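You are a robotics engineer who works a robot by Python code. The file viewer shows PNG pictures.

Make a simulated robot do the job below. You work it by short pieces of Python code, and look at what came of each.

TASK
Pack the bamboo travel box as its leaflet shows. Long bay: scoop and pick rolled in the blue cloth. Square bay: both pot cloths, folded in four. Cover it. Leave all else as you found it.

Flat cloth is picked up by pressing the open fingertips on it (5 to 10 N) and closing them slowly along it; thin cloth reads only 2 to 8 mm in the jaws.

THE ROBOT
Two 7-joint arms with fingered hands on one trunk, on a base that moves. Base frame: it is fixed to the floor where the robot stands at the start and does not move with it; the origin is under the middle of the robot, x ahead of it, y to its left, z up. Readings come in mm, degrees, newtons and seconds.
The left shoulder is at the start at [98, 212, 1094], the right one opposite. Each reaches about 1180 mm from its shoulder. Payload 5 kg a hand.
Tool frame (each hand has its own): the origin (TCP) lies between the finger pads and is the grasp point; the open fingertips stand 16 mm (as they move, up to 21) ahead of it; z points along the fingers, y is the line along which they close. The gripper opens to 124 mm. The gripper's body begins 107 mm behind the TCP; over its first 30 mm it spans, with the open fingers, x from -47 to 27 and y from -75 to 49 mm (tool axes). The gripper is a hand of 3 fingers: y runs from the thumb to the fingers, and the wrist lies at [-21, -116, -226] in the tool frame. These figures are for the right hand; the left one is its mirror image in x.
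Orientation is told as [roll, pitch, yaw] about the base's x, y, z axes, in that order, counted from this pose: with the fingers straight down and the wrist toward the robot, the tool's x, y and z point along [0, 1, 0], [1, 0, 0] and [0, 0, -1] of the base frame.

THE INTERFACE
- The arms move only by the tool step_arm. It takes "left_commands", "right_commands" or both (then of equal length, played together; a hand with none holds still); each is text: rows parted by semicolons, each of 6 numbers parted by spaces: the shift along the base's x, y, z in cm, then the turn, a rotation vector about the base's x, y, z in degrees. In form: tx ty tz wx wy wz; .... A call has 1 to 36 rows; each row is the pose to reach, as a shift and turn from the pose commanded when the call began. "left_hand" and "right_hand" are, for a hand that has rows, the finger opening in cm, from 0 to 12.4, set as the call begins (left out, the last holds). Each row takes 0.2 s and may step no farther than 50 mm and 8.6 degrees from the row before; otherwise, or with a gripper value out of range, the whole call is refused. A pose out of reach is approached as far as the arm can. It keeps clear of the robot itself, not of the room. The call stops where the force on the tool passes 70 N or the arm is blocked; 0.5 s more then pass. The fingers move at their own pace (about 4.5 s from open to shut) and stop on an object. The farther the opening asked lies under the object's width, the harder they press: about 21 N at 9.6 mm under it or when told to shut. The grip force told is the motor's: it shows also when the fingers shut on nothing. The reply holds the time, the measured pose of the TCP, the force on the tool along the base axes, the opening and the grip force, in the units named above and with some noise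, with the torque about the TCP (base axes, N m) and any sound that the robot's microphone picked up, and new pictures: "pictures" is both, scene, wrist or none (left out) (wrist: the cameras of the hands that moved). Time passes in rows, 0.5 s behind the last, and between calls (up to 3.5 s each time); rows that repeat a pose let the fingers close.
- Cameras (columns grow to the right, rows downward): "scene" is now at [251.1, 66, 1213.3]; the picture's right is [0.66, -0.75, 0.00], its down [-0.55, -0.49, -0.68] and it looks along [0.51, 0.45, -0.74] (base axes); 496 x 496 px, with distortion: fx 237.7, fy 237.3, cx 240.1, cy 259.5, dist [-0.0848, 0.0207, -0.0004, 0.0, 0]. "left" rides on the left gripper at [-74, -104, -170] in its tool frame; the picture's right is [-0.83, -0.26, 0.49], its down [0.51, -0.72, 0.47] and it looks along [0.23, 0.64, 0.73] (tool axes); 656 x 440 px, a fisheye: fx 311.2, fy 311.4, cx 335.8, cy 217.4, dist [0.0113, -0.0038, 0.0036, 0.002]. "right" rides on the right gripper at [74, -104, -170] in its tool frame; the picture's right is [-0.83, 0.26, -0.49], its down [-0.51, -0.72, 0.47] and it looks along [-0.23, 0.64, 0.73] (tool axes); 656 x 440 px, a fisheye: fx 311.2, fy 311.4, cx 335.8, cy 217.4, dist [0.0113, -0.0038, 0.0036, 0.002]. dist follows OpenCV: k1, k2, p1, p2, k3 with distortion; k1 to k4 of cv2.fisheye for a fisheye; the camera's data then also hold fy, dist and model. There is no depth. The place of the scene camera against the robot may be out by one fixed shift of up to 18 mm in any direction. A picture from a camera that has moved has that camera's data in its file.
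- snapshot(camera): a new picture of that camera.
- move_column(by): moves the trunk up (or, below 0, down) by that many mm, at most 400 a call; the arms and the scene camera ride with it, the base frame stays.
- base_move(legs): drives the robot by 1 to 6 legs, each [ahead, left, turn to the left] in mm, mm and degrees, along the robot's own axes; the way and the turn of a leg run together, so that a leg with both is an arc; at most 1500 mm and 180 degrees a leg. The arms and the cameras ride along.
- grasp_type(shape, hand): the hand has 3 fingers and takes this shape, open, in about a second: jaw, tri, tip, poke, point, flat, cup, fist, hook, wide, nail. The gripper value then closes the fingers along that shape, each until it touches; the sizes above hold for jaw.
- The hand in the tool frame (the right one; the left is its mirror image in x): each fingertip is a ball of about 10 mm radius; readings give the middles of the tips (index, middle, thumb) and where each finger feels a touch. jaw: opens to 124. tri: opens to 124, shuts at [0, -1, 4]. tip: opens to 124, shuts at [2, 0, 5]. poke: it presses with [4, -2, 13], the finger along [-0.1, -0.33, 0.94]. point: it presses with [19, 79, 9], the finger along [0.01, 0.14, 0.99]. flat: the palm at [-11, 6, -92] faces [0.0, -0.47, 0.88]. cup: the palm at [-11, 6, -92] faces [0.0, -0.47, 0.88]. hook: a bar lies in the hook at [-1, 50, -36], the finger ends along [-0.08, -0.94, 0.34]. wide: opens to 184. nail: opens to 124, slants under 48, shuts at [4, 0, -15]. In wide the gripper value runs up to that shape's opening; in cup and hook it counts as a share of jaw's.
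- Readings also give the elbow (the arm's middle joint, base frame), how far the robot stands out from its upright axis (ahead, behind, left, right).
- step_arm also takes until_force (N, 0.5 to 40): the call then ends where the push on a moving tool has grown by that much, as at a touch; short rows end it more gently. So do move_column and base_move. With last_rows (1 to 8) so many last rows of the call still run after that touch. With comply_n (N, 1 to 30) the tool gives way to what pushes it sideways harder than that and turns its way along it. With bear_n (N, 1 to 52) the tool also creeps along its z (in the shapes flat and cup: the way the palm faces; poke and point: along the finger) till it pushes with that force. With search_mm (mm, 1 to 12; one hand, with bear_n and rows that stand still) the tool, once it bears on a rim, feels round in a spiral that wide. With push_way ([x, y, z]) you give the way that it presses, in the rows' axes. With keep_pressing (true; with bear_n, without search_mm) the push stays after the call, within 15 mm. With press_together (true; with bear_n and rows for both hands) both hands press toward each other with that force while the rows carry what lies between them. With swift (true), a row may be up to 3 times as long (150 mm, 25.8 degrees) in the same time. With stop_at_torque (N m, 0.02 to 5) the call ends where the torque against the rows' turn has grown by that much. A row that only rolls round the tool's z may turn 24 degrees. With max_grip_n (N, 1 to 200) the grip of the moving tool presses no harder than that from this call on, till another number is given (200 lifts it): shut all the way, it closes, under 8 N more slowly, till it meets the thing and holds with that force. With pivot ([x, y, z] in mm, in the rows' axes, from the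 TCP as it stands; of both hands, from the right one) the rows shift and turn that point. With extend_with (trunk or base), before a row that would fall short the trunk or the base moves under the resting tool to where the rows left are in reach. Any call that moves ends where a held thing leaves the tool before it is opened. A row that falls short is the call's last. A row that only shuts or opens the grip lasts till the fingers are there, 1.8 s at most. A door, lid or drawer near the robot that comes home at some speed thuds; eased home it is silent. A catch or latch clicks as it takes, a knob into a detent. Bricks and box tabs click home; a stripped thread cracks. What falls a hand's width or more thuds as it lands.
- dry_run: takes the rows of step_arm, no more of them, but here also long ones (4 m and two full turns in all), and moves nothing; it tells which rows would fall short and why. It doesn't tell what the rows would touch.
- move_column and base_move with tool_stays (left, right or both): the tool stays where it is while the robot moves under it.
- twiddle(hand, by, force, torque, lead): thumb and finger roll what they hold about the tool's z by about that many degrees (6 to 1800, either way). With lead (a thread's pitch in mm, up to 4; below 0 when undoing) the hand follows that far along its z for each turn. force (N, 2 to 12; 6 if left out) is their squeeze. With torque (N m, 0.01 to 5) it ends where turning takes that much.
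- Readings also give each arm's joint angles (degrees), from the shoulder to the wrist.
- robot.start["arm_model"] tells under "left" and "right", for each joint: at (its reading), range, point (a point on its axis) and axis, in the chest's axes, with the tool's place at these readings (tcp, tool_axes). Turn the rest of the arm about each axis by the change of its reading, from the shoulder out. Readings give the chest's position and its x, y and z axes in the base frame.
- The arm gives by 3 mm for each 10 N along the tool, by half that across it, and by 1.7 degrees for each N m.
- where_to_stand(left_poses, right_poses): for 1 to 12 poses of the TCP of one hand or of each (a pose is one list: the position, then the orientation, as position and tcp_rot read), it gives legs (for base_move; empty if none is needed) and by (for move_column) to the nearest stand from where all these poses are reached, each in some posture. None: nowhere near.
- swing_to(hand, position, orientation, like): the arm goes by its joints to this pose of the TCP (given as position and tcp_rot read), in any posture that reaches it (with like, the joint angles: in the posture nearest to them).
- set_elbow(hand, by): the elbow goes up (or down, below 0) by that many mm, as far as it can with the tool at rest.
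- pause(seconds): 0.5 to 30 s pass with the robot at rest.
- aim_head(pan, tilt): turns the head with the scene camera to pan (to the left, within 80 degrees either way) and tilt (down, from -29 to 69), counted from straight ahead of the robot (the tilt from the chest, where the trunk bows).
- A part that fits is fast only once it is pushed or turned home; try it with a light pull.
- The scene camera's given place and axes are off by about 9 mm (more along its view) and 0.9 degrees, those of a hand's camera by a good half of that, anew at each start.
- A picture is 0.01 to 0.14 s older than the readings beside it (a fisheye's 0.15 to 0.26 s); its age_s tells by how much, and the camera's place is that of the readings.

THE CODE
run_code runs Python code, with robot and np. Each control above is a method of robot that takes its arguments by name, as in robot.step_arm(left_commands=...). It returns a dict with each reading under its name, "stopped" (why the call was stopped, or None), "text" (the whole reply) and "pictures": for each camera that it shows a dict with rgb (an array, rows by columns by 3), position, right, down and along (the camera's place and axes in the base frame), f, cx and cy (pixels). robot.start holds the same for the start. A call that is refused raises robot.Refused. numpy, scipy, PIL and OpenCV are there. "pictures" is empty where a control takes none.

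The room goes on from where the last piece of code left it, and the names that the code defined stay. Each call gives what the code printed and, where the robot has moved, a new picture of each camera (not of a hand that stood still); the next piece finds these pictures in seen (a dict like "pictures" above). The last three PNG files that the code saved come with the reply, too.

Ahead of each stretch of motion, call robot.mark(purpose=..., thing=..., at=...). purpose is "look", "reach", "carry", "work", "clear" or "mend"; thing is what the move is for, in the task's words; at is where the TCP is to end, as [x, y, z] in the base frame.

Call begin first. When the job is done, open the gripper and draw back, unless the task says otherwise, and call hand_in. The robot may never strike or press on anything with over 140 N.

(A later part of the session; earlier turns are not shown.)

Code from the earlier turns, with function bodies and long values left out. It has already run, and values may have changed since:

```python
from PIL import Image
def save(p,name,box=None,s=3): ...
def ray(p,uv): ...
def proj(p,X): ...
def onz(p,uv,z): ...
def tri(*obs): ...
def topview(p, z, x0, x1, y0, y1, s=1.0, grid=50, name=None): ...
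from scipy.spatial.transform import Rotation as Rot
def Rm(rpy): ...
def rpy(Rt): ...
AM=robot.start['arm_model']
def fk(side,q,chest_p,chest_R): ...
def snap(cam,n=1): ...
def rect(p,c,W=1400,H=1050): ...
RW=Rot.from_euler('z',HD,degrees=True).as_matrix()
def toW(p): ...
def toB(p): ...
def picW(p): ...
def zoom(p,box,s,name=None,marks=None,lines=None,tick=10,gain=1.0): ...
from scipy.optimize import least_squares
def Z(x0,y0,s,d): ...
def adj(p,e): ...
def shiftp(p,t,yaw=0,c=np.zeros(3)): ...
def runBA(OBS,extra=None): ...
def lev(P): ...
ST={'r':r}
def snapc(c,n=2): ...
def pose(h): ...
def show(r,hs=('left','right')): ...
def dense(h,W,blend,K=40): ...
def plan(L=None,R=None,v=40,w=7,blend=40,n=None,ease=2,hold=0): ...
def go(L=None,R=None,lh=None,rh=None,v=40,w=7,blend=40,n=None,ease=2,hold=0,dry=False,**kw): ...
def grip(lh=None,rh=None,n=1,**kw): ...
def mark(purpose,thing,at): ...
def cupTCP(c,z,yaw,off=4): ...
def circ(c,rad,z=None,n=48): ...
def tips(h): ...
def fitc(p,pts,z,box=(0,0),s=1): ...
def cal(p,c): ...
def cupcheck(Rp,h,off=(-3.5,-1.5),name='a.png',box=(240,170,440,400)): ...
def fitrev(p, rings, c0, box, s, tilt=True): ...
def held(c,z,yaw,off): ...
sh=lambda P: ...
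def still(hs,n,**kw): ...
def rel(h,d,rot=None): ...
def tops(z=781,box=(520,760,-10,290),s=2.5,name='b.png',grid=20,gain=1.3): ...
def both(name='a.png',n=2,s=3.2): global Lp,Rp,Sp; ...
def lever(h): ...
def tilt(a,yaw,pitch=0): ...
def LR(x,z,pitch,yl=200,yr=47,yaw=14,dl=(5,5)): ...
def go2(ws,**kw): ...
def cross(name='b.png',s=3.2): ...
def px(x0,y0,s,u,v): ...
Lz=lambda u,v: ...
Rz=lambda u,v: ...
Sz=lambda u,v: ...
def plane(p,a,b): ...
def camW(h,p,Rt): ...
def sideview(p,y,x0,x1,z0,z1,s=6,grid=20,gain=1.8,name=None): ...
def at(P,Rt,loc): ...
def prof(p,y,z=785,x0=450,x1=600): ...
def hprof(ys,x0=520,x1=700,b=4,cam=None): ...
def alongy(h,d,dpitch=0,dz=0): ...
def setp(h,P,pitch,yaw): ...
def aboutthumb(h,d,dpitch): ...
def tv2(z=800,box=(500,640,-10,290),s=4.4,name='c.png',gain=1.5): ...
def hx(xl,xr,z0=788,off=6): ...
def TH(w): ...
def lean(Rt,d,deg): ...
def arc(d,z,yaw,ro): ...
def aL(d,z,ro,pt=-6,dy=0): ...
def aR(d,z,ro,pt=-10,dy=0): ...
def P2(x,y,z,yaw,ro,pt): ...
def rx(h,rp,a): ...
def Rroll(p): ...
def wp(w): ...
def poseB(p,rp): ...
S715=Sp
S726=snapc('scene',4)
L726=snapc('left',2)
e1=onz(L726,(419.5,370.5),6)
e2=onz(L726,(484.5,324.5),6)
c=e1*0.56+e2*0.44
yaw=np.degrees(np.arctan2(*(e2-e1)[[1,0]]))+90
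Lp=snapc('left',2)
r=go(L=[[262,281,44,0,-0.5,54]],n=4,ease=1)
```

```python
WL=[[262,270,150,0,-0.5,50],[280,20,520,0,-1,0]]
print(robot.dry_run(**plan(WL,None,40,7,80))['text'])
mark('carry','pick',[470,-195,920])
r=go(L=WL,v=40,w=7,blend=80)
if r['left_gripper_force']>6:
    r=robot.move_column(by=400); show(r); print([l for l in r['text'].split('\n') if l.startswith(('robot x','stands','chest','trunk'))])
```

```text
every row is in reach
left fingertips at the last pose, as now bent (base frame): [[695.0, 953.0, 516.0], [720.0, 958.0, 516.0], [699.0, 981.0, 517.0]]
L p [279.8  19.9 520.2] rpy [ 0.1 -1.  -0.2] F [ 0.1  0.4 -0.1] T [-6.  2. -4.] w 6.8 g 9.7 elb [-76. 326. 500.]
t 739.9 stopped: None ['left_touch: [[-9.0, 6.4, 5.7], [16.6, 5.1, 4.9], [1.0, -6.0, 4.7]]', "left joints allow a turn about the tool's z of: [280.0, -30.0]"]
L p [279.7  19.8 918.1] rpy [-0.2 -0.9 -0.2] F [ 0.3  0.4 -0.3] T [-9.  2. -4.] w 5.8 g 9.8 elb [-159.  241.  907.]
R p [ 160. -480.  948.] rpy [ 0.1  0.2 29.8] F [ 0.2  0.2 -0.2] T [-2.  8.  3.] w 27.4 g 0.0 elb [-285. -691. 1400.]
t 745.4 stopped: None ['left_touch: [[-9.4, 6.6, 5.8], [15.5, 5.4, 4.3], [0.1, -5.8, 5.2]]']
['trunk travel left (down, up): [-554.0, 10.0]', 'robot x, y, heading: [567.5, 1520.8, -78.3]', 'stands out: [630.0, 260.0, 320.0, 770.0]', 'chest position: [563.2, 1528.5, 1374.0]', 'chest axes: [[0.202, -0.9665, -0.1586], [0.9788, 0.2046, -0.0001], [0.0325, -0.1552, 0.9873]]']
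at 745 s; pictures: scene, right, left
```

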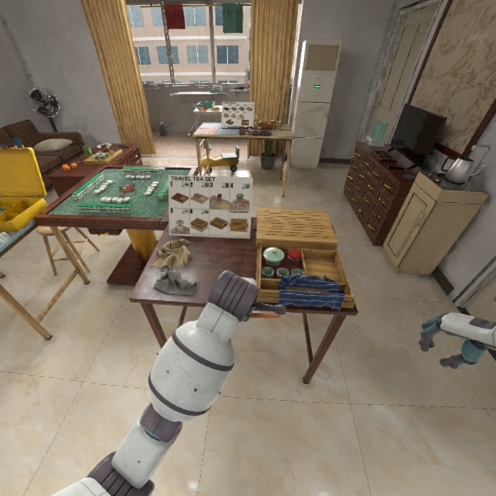

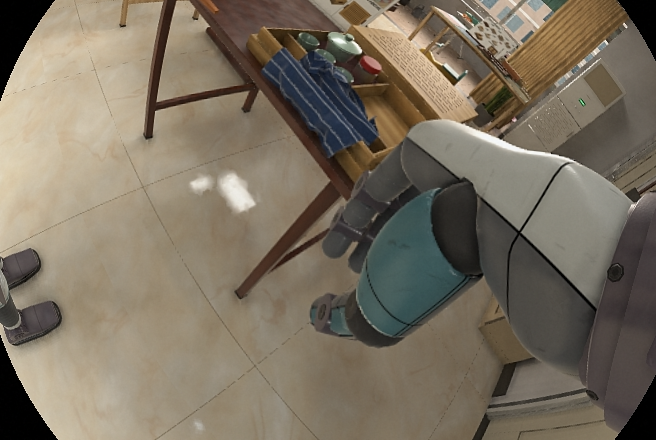

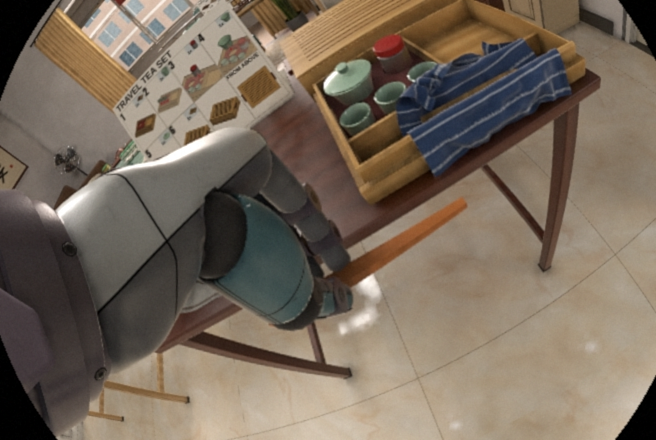

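```python
Sp=snapc('scene',2); S745=Sp; L745=snapc('left',3); Rp=snapc('right',2)
print(onz(Sp,[(385,273),(432,274),(452,300),(490,325)],0))
print(onz(Rp,[(470,372),(505,368),(490,405),(478,435)],0))
zoom(L745,(380,20,600,190),6,'a.png',tick=0,gain=1.4)
print(robot.start['arm_model']['right'])
```

```text
[[ 1448.9 -1225.6     0. ]
 [ 1468.1 -1689.6     0. ]
 [ 1159.1 -1704.7     0. ]
 [  922.  -1873.3     0. ]]
[[ 1187.7 -1425.3     0. ]
 [ 1473.6 -1691.4     0. ]
 [ 1165.3 -1698.9     0. ]
 [  955.8 -1718.5     0. ]]
{'at': [140.36, 25.04, -78.27, 110.25, 71.53, -98.57, 81.4], 'range': [[-66.0, 170.0], [-23.0, 147.0], [-147.0, 147.0], [2.0, 144.0], [-164.0, 164.0], [-115.0, 115.0], [-172.0, 172.0]], 'point': [[20.0, -128.0, 0.0], [20.0, -211.7, 0.0], [102.9, -272.5, 100.1], [300.4, -382.4, 349.9], [307.2, -247.3, 404.4], [277.5, 46.6, 458.3], [330.0, 46.5, 442.0]], 'axis': [[0.0, -1.0, 0.0], [0.7701, 0.0, -0.6379], [0.578, -0.4233, 0.6977], [-0.8089, -0.1842, 0.5583], [-0.0989, 0.9787, 0.1797], [0.2934, -0.1438, 0.9451], [0.955, -0.0013, -0.2967]], 'slides': [False, False, False, False, False, False, False], 'tcp': [503.2, 67.3, 342.8], 'tool_axes': [[-0.0004, 1.0, -0.0059], [0.8117, 0.0038, 0.5841], [0.5841, -0.0045, -0.8117]]}
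at 745 s; pictures: a.png
```

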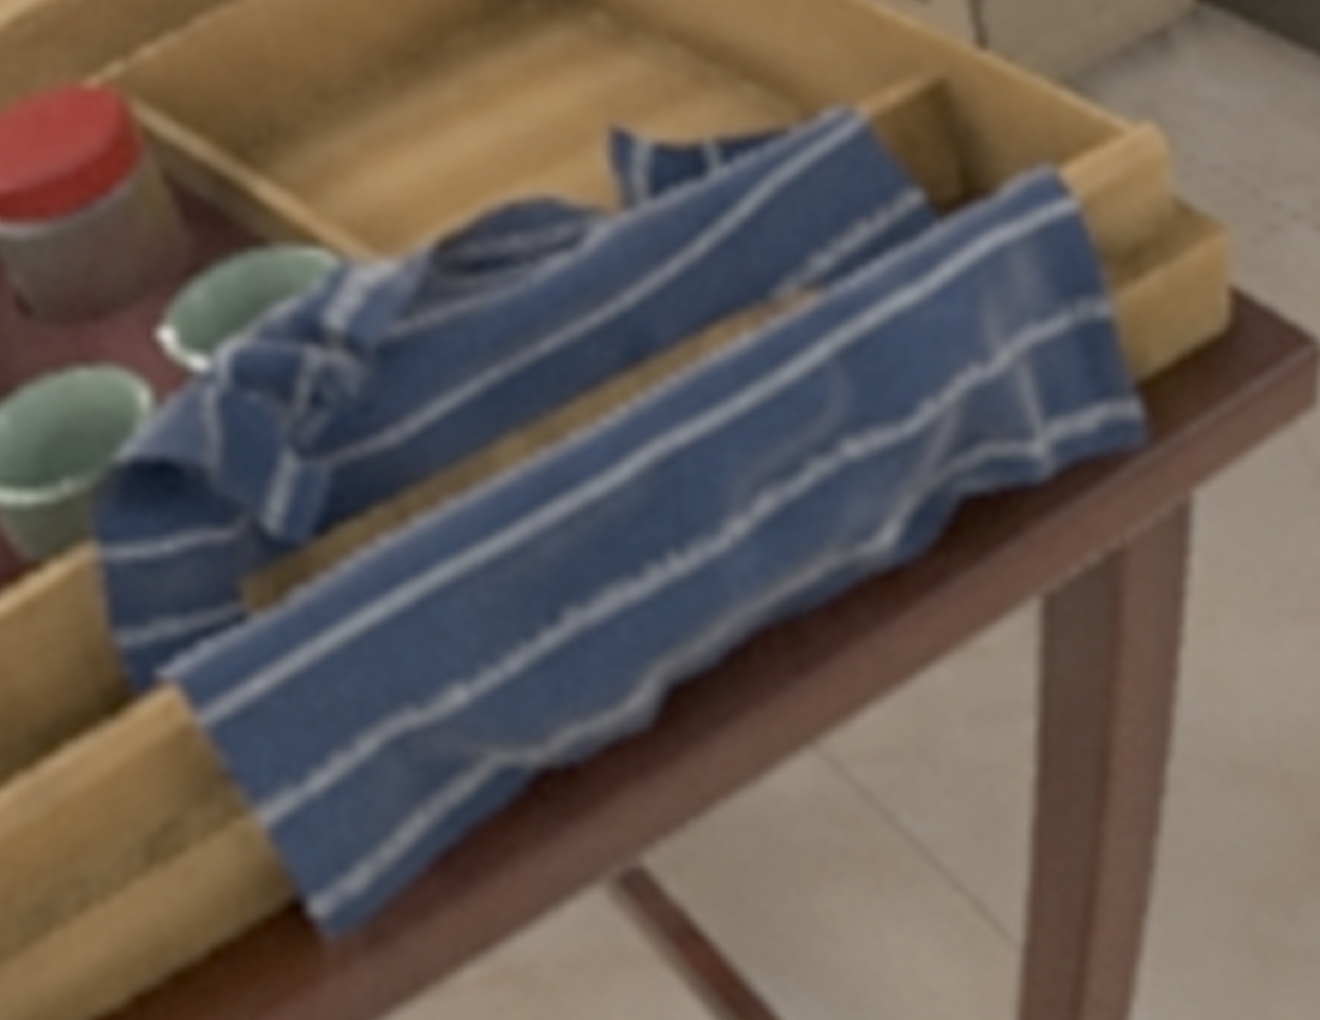

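```python
A=lambda x,y:(L745,(380+x/6,20+y/6))
Bq=lambda x,y:(S726,(240+x/6,110+y/6))
Cq=lambda x,y:(S715,(230+x/7,280+y/7))
print('left corner',tri(A(333,937),Bq(413,790),Cq(361,738)))
print('right corner',tri(A(1143,441),Bq(1117,829),Cq(918,780)))
print('left s1',tri(A(312,912),Bq(413,767),Cq(363,720)))
print('left s2',tri(A(257,818),Bq(420,690),Cq(367,673)))
print('left s3',tri(A(203,720),Bq(428,617),Cq(371,630)))
print('right s2',tri(A(1108,304),Bq(1145,732),Cq(943,702)))
print('box ledge R',tri(A(1225,230),Bq(1280,742)), 'lip R',tri(A(1165,135),Bq(1272,648)),'table R',tri(A(1315,335),Bq(1303,855),Cq(1075,778)))
print('far right corner',tri(A(612,127),Bq(872,502),Cq(774,405)))
print('far left tab',tri(A(300,540),Bq(520,575),Cq(470,525)))
```

```text
left corner (array([413.2, -99.6, 783. ]), array([1.6, 1.7, 0.7]))
right corner (array([ 407.1, -329.6,  786.9]), array([3. , 1.4, 1.6]))
left s1 (array([418.6, -99.3, 788. ]), array([1.7, 1.6, 0.1]))
left s2 (array([429.2, -98.6, 810.4]), array([1.5, 1.5, 0.2]))
left s3 (array([438.4, -98.3, 832.2]), array([1.1, 1.6, 0.5]))
right s2 (array([ 429.8, -339.3,  809.2]), array([1.3, 1.2, 0.1]))
box ledge R (array([ 432.5, -388.1,  806.8]), array([1.8, 1.8])) lip R (array([ 434.5, -367. ,  840.7]), array([1.1, 1.1])) table R (array([ 413.7, -404.4,  776.2]), array([2.3, 1.6, 0.8]))
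far right corner (array([ 557.5, -291.2,  824.5]), array([1.5, 1.2, 0.3]))
far left tab (array([ 494.2, -145. ,  815.7]), array([2.9, 2.2, 1.4]))
at 745 s; pictures: none, as the robot has not moved
```

```python
r=robot.base_move(legs=[[180,-200,0]]); show(r); print([l for l in r['text'].split('\n') if l.startswith(('robot x','stands','chest','trunk'))])
both('a.png',3)
Image.fromarray((255*(topview(Lp,829,400,600,-400,0,3.4,grid=20)/255.)**(1/1.4)).astype(np.uint8)).save('c.png')
```

```text
L p [ 459.5 -179.2  919.6] rpy [-0.1 -1.  -0. ] F [0.3 0.1 0. ] T [-2.  7. -1.] w 5.8 g 10.5 elb [ 20.  41. 907.]
R p [ 341.8 -679.4  949.2] rpy [ 0.1  0.1 30. ] F [0.2 0.3 0.1] T [-5.  4.  2.] w 27.4 g 0.0 elb [-104. -892. 1400.]
t 748.3 stopped: None ['left_touch: [[-9.5, 5.6, 5.1], [15.2, 5.5, 5.4], [-0.3, -6.1, 5.2]]']
['trunk travel left (down, up): [-554.0, 10.0]', 'robot x, y, heading: [405.2, 1301.2, -77.9]', 'stands out: [630.0, 260.0, 320.0, 770.0]', 'chest position: [403.3, 1311.5, 1374.1]', 'chest axes: [[0.2052, -0.9657, -0.1588], [0.9782, 0.2078, 0.0005], [0.0325, -0.1555, 0.9873]]']
at 748 s; pictures: scene, right, left, a.png, c.png
```

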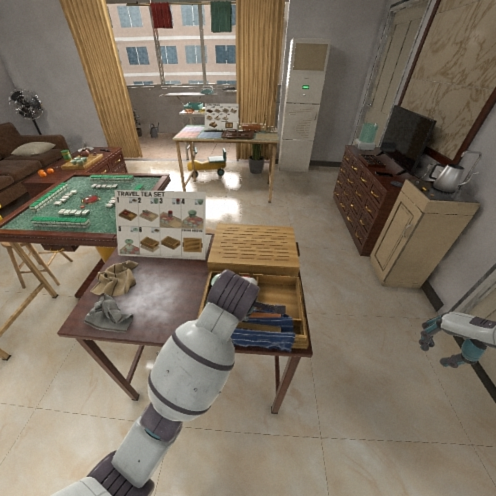

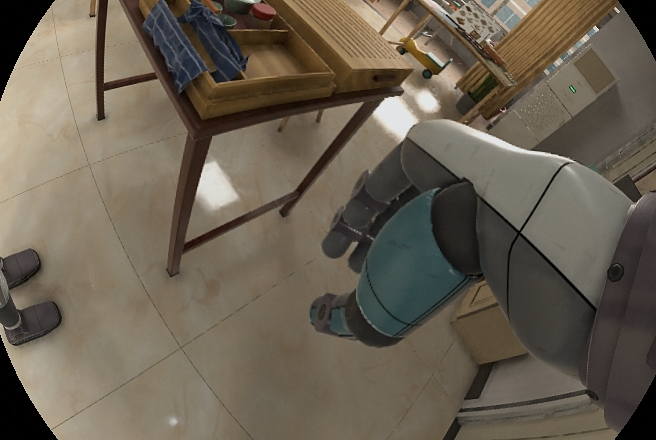

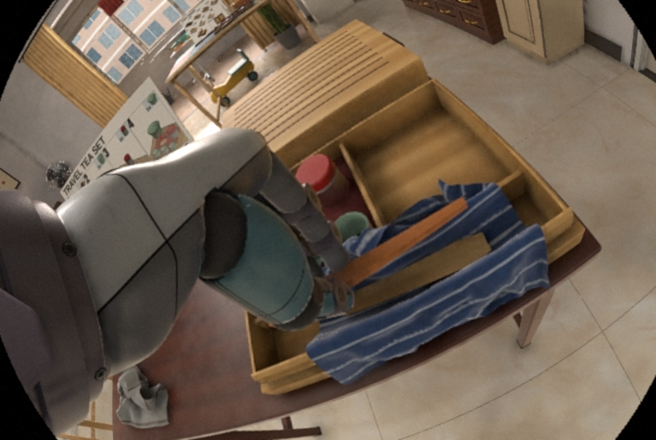

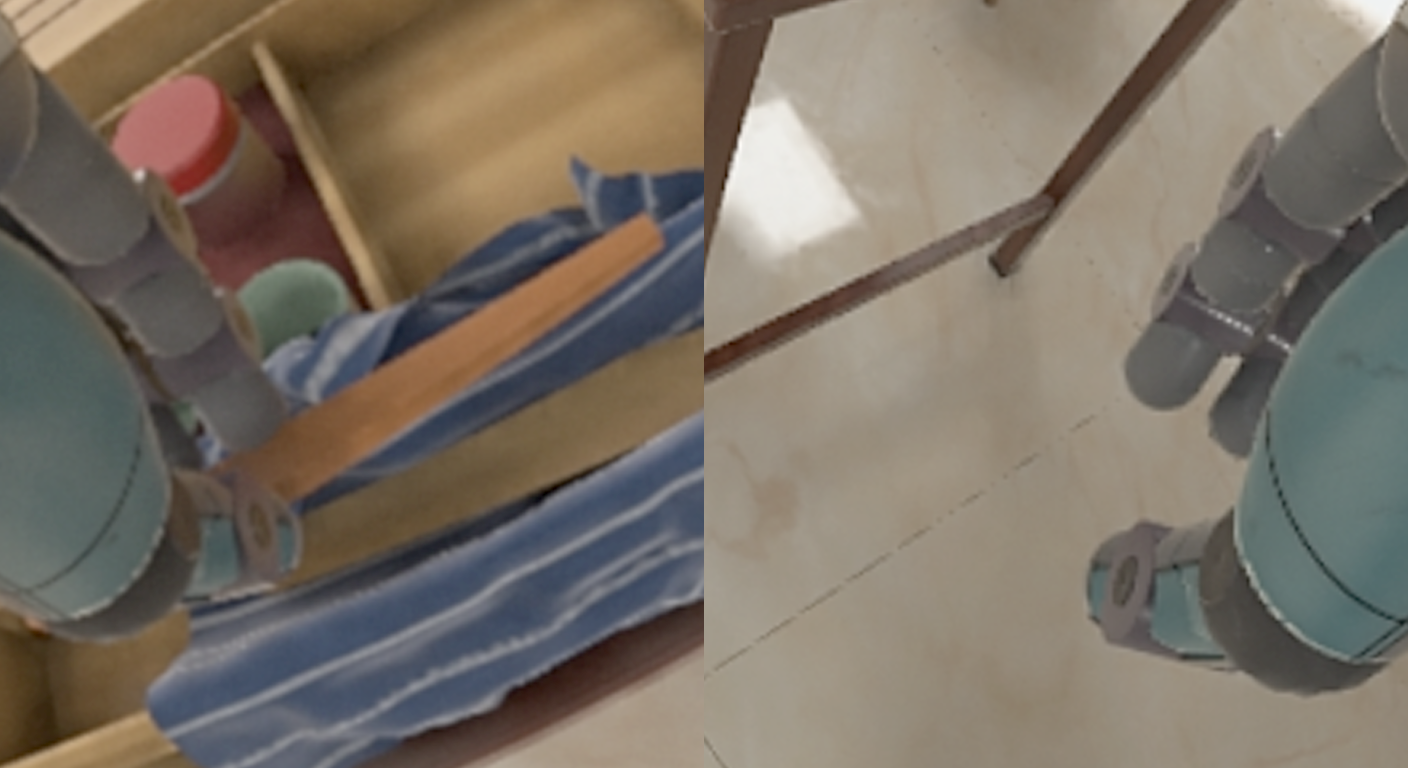

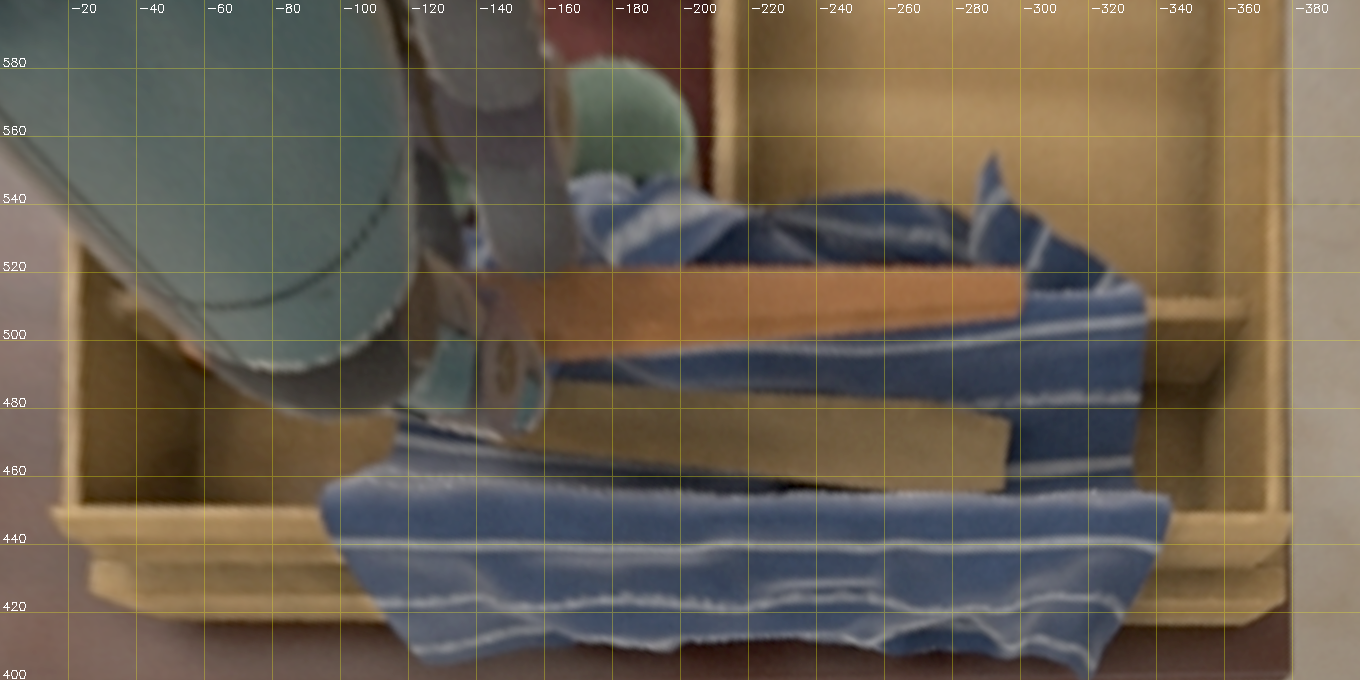

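```python
mark('carry','pick',[480,-196,820])
r=go(L=[[478,-195,875,0,-1,-2],[480,-196,850,0,-1,-2]],v=25)
r=go(L=[[480,-196,812,0,-1,-2]],n=8,ease=0.5,until_force=2)
both('a.png',3)
Image.fromarray((255*(topview(Lp,812,420,580,-380,-60,4.2,grid=20)/255.)**(1/1.5)).astype(np.uint8)).save('c.png')
```

```text
L p [ 480.1 -195.7  850.6] rpy [-0.2 -1.  -1.9] F [ 0.4  0.1 -0.1] T [-2.  8. -1.] w 5.8 g 10.1 elb [ 46. 103. 923.]
t 750.0 stopped: None ['left_touch: [[-9.0, 6.4, 5.7], [15.5, 5.4, 5.5], [0.6, -5.4, 4.8]]', "left joints allow a turn about the tool's z of: [240.0, -90.0]"]
L p [ 480.  -195.7  834.4] rpy [-0.1 -1.1 -1.9] F [-0.3  0.4  0.8] T [-5.  0. -1.] w 5.8 g 10.3 elb [ 40. 103. 921.]
t 751.6 stopped: stopped in row 5 (left hand): the force on the tool changed by as much as was asked; the commanded pose now lies on the row's line, as far along as the tool got ['left_touch: [[-9.0, 5.2, 5.2], [15.7, 4.9, 4.3], [0.1, -6.0, 5.3]]', "left joints allow a turn about the tool's z of: [240.0, -90.0]", "stopped in row 5 (left hand): the force on the tool changed by as much as was asked; the commanded pose now lies on the row's line, as far along as the tool got"]
at 752 s; pictures: scene, left, a.png, c.png
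```

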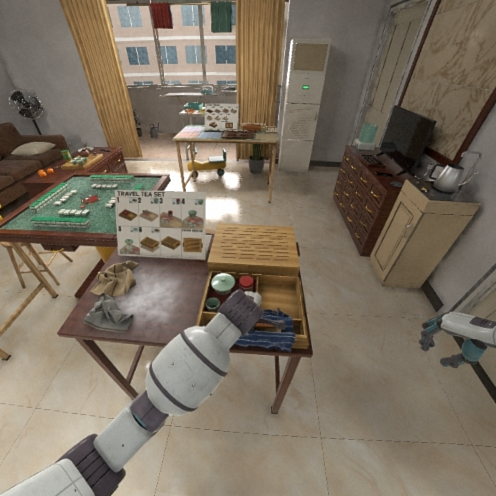

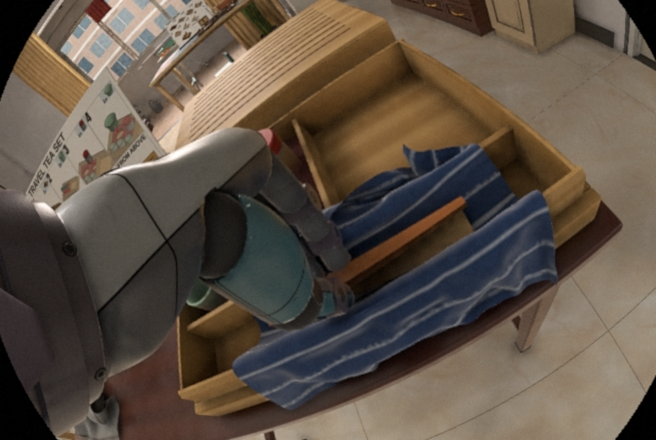

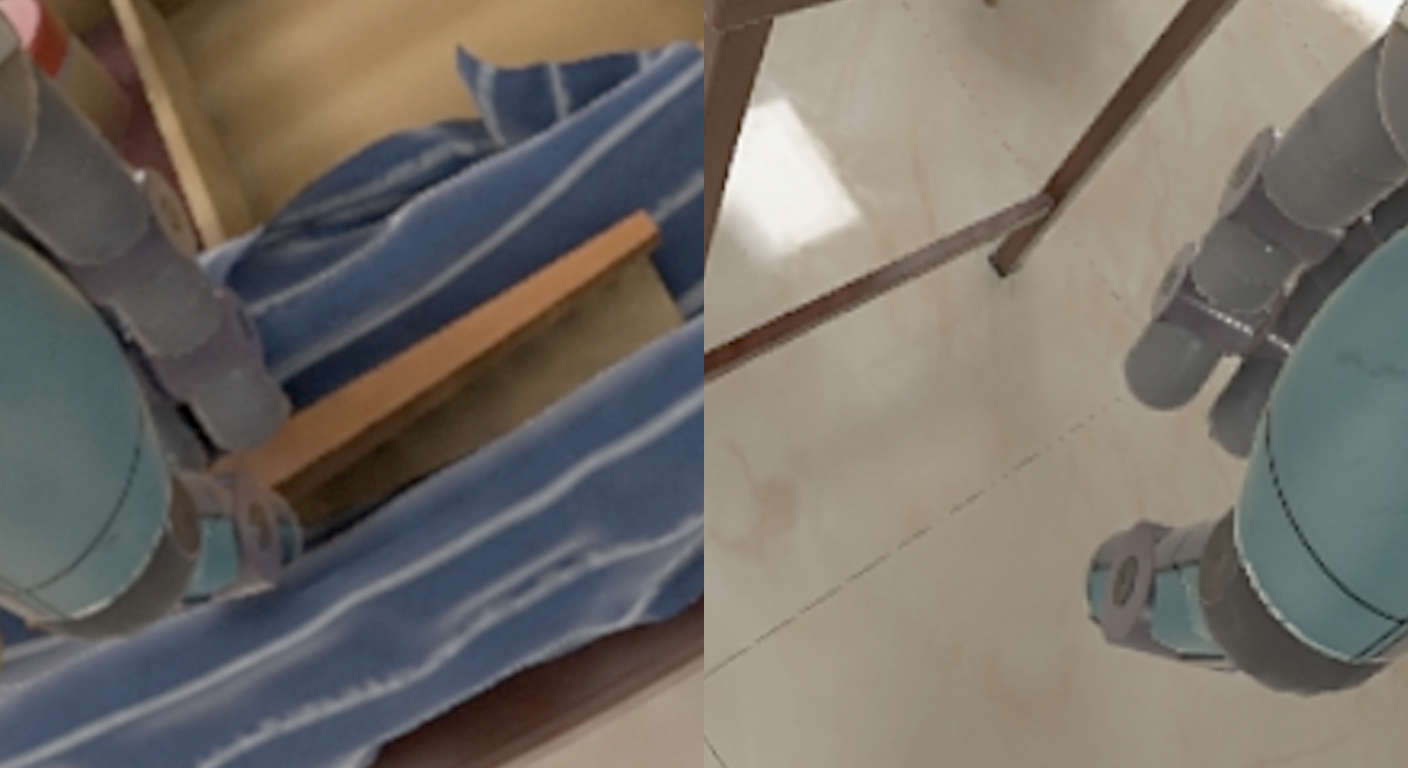

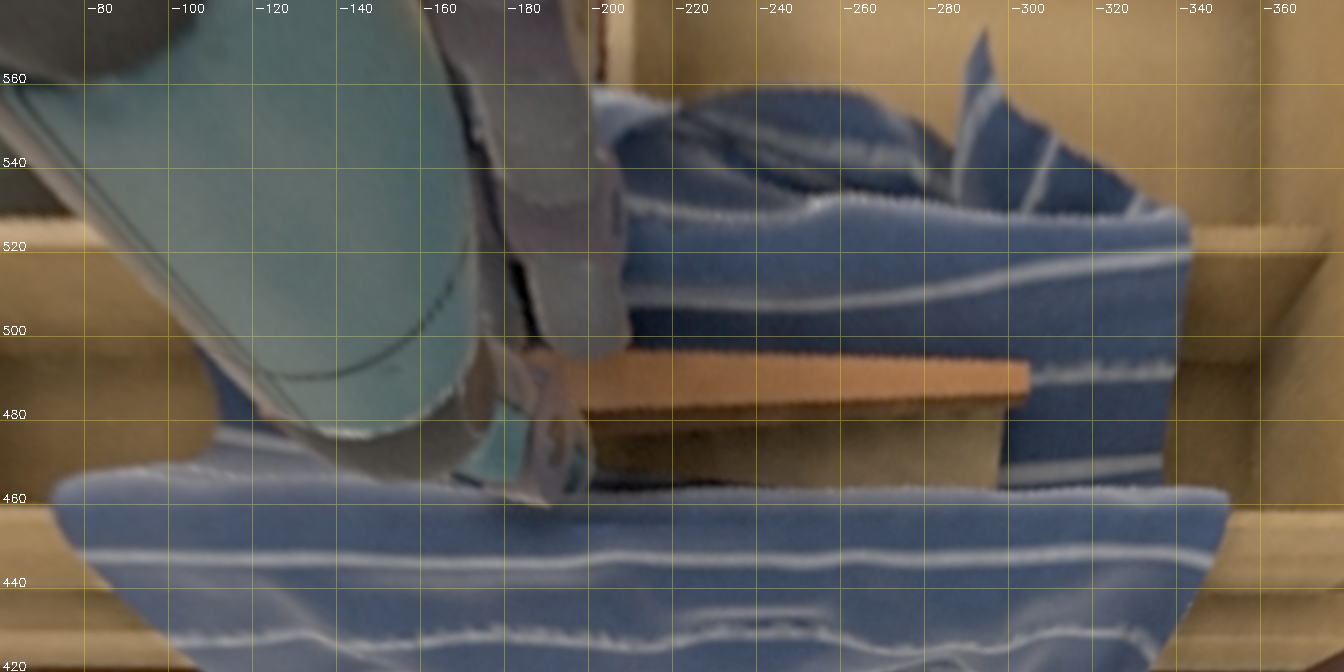

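```python
r=go(L=[[477.5,-196,832,0,-1,-2],[477,-196,820,0,-1,-2]],n=4,ease=0.5,blend=2,until_force=2.5)
p,_=pose('left')
mark('clear','pick',[474,-180,885])
r=go(L=[[p[0],p[1],p[2]+3,0,-1,-2],[p[0],p[1],p[2]+12,0,-1,-2],[472,-185,880,0,-1,-2]],v=[1.2,5,22],ease=0.5,blend=3,lh=16)
both('a.png',3)
Image.fromarray((255*(topview(Lp,812,420,580,-380,-60,4.2,grid=20)/255.)**(1/1.5)).astype(np.uint8)).save('c.png')
```

```text
L p [ 478.2 -195.7  834.3] rpy [-0.1 -1.1 -1.9] F [0.3 0.3 0.1] T [-3.  5. -2.] w 5.8 g 10.4 elb [ 38. 102. 920.]
t 752.6 stopped: stopped in row 2 (left hand): the force on the tool changed by as much as was asked; the commanded pose now lies on the row's line, as far along as the tool got ['left_touch: [[-9.2, 6.4, 5.3], [15.6, 5.6, 5.0], [-0.4, -5.4, 5.1]]', "left joints allow a turn about the tool's z of: [240.0, -90.0]", "stopped in row 2 (left hand): the force on the tool changed by as much as was asked; the commanded pose now lies on the row's line, as far along as the tool got"]
L p [ 471.6 -184.8  879.2] rpy [ 0.3 -1.  -2.4] F [ 0.3 -0.1 -0.3] T [ 1.  5. -1.] w 15.4 g 0.0 elb [ 48. 107. 924.]
t 754.5 stopped: None ["left joints allow a turn about the tool's z of: [240.0, -90.0]"]
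at 755 s; pictures: scene, left, a.png, c.png
```

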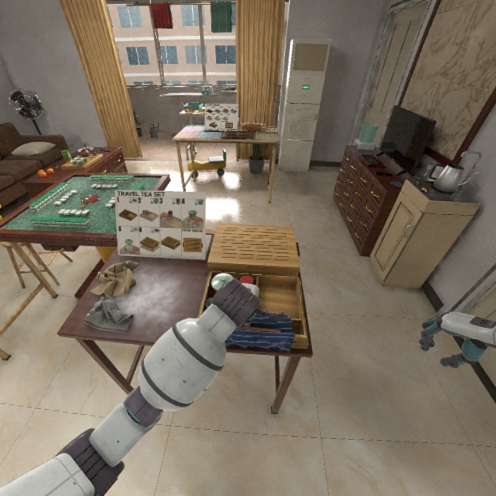

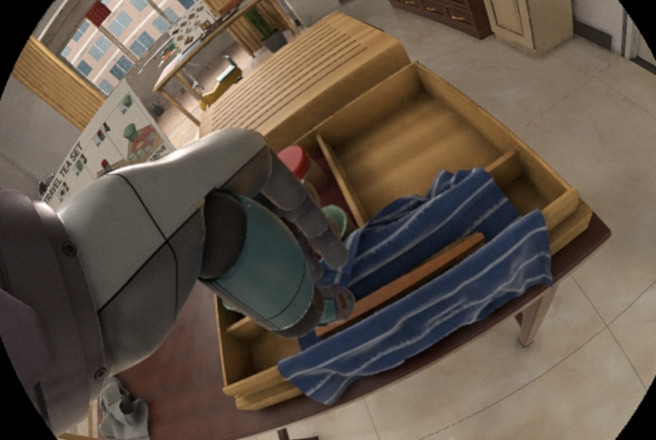

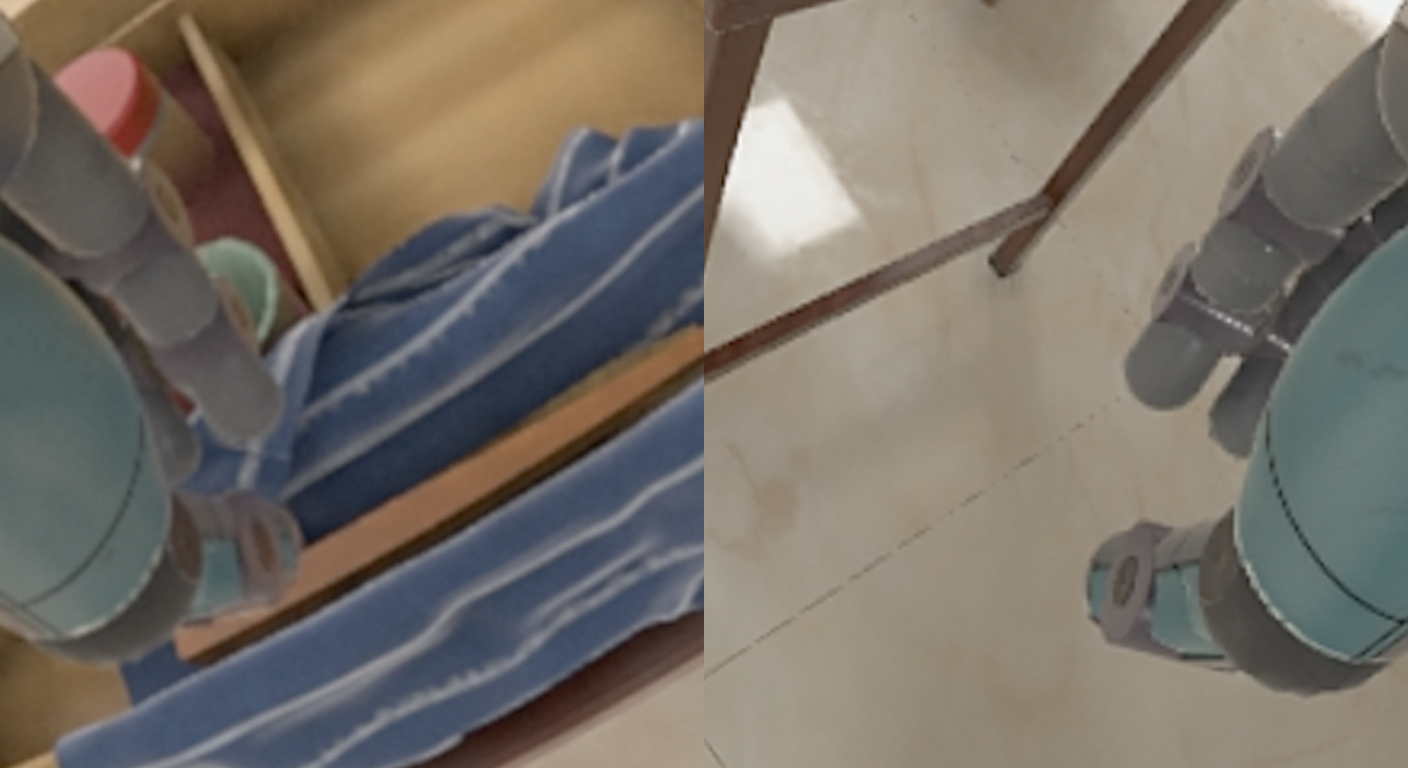

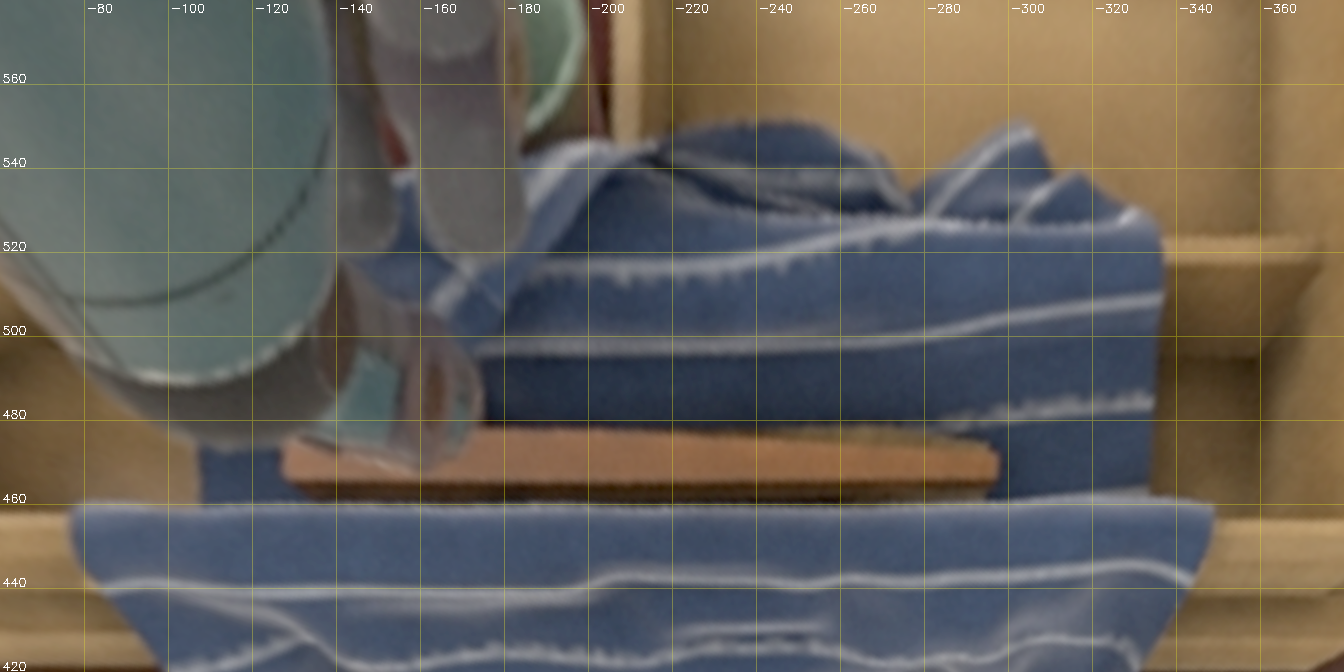

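```python
r=ST['r']
def chest():
    r=ST['r']; return np.array(r['chest position']),np.array(r['chest axes']).T
ql=r['left_joint angles']; qr=r['right_joint angles']; print(ql,qr)
cp,cR=chest()
for h,q in (('left',ql),('right',qr),('right',ql)):
    p,Rt,pts=fk(h,q,cp,cR); print(h,toW(p).round(0),rpy(RW.T@Rt),toW(pts[3]).round(0))
def ik(h,p,Rt,q0,wreg=0.02):
    cp,cR=chest(); rg=np.array(AM[h]['range']); pB=toB(p); RB=RW@Rt
    def res(q):
        a,b,_=fk(h,q,cp,cR)
        return np.r_[a-pB,200*Rot.from_matrix(b@RB.T).as_rotvec(),wreg*(q-q0)]
    s=least_squares(res,np.clip(q0,rg[:,0]+1,rg[:,1]-1),bounds=(rg[:,0],rg[:,1]))
    return s.x.round(1),np.abs(s.fun[:6]).max().round(1),toW(fk(h,s.x,cp,cR)[2][3]).round(0)
print(ik('right',[500,-400,920],Rm([0,0,10]),np.array(ql)))
```

```text
[23.9, 14.1, -35.0, 115.6, -1.4, -87.8, 35.1] [47.8, 97.4, -69.9, 119.4, -95.1, 23.5, 171.8]
left [ 471. -185.  880.] [ 0.3 -1.1 -2.4] [ 48. 108. 924.]
right [ 342. -679.  950.] [ 0.1  0.1 29.9] [-104. -892. 1400.]
right [ 472. -213.  880.] [-0.3 -1.1  2.8] [  50. -509.  924.]
(array([ 23.1,  30.5, -19. , 117.8,  23.7, -82.2,  20.7]), np.float64(0.0), array([  36., -645.,  973.]))
at 755 s; pictures: none, as the robot has not moved
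```

```python
tgt=[470,-440,945]; rp=[0,0,10]
q,e,el=ik('right',tgt,Rm(rp),np.array(ql)); print(q,e,el)
mark('reach','blue cloth',tgt)
pb=poseB(tgt,rp)
try:
    r=robot.swing_to(hand='right',position=pb[:3],orientation=pb[3:],like=[float(x) for x in q]); show(r); print(r['right_joint angles'])
except robot.Refused as ex: print('refused',ex)
r=go(L=[[485,-95,895,0,0,-5]],R=[[500,-345,895,0,0,5]],lh=40,rh=40,v=30)
both('a.png',3)
tv2(825,(420,600,-380,-60),4.0,'c.png')
zoom(Sp,(200,270,320,360),10,'b.png',tick=0,gain=1.3)
```

```text
[ 19.3  34.2 -13.3 122.9  28.  -83.9  19.5] 0.0 [   8. -675.  983.]
L p [ 471.8 -185.2  879.6] rpy [ 0.4 -1.  -2.4] F [0.3 0.3 0. ] T [-5.  3. -3.] w 15.4 g 0.2 elb [ 49. 108. 925.]
R p [ 470.  -439.9  945.8] rpy [-0.1 -0.1  9.9] F [0.3 0.1 0.1] T [0. 5. 3.] w 27.4 g 0.0 elb [   9. -676.  984.]
t 759.2 stopped: None []
[19.4, 34.4, -13.6, 123.0, 27.9, -83.8, 19.8]
L p [484.6 -95.6 895.3] rpy [-0.1  0.1 -5. ] F [ 0.2  0.1 -0.3] T [-3.  3.  0.] w 39.4 g 0.1 elb [ 43. 176. 944.]
R p [ 499.9 -345.1  894. ] rpy [0.  0.  5.1] F [0.1 0.5 0.2] T [-7.  4. -2.] w 36.3 g 0.0 elb [  41. -594.  949.]
t 760.9 stopped: None ["left joints allow a turn about the tool's z of: [230.0, -90.0]", "right joints allow a turn about the tool's z of: [90.0, -230.0]"]
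at 761 s; pictures: scene, right, left, a.png, c.png, b.png
```

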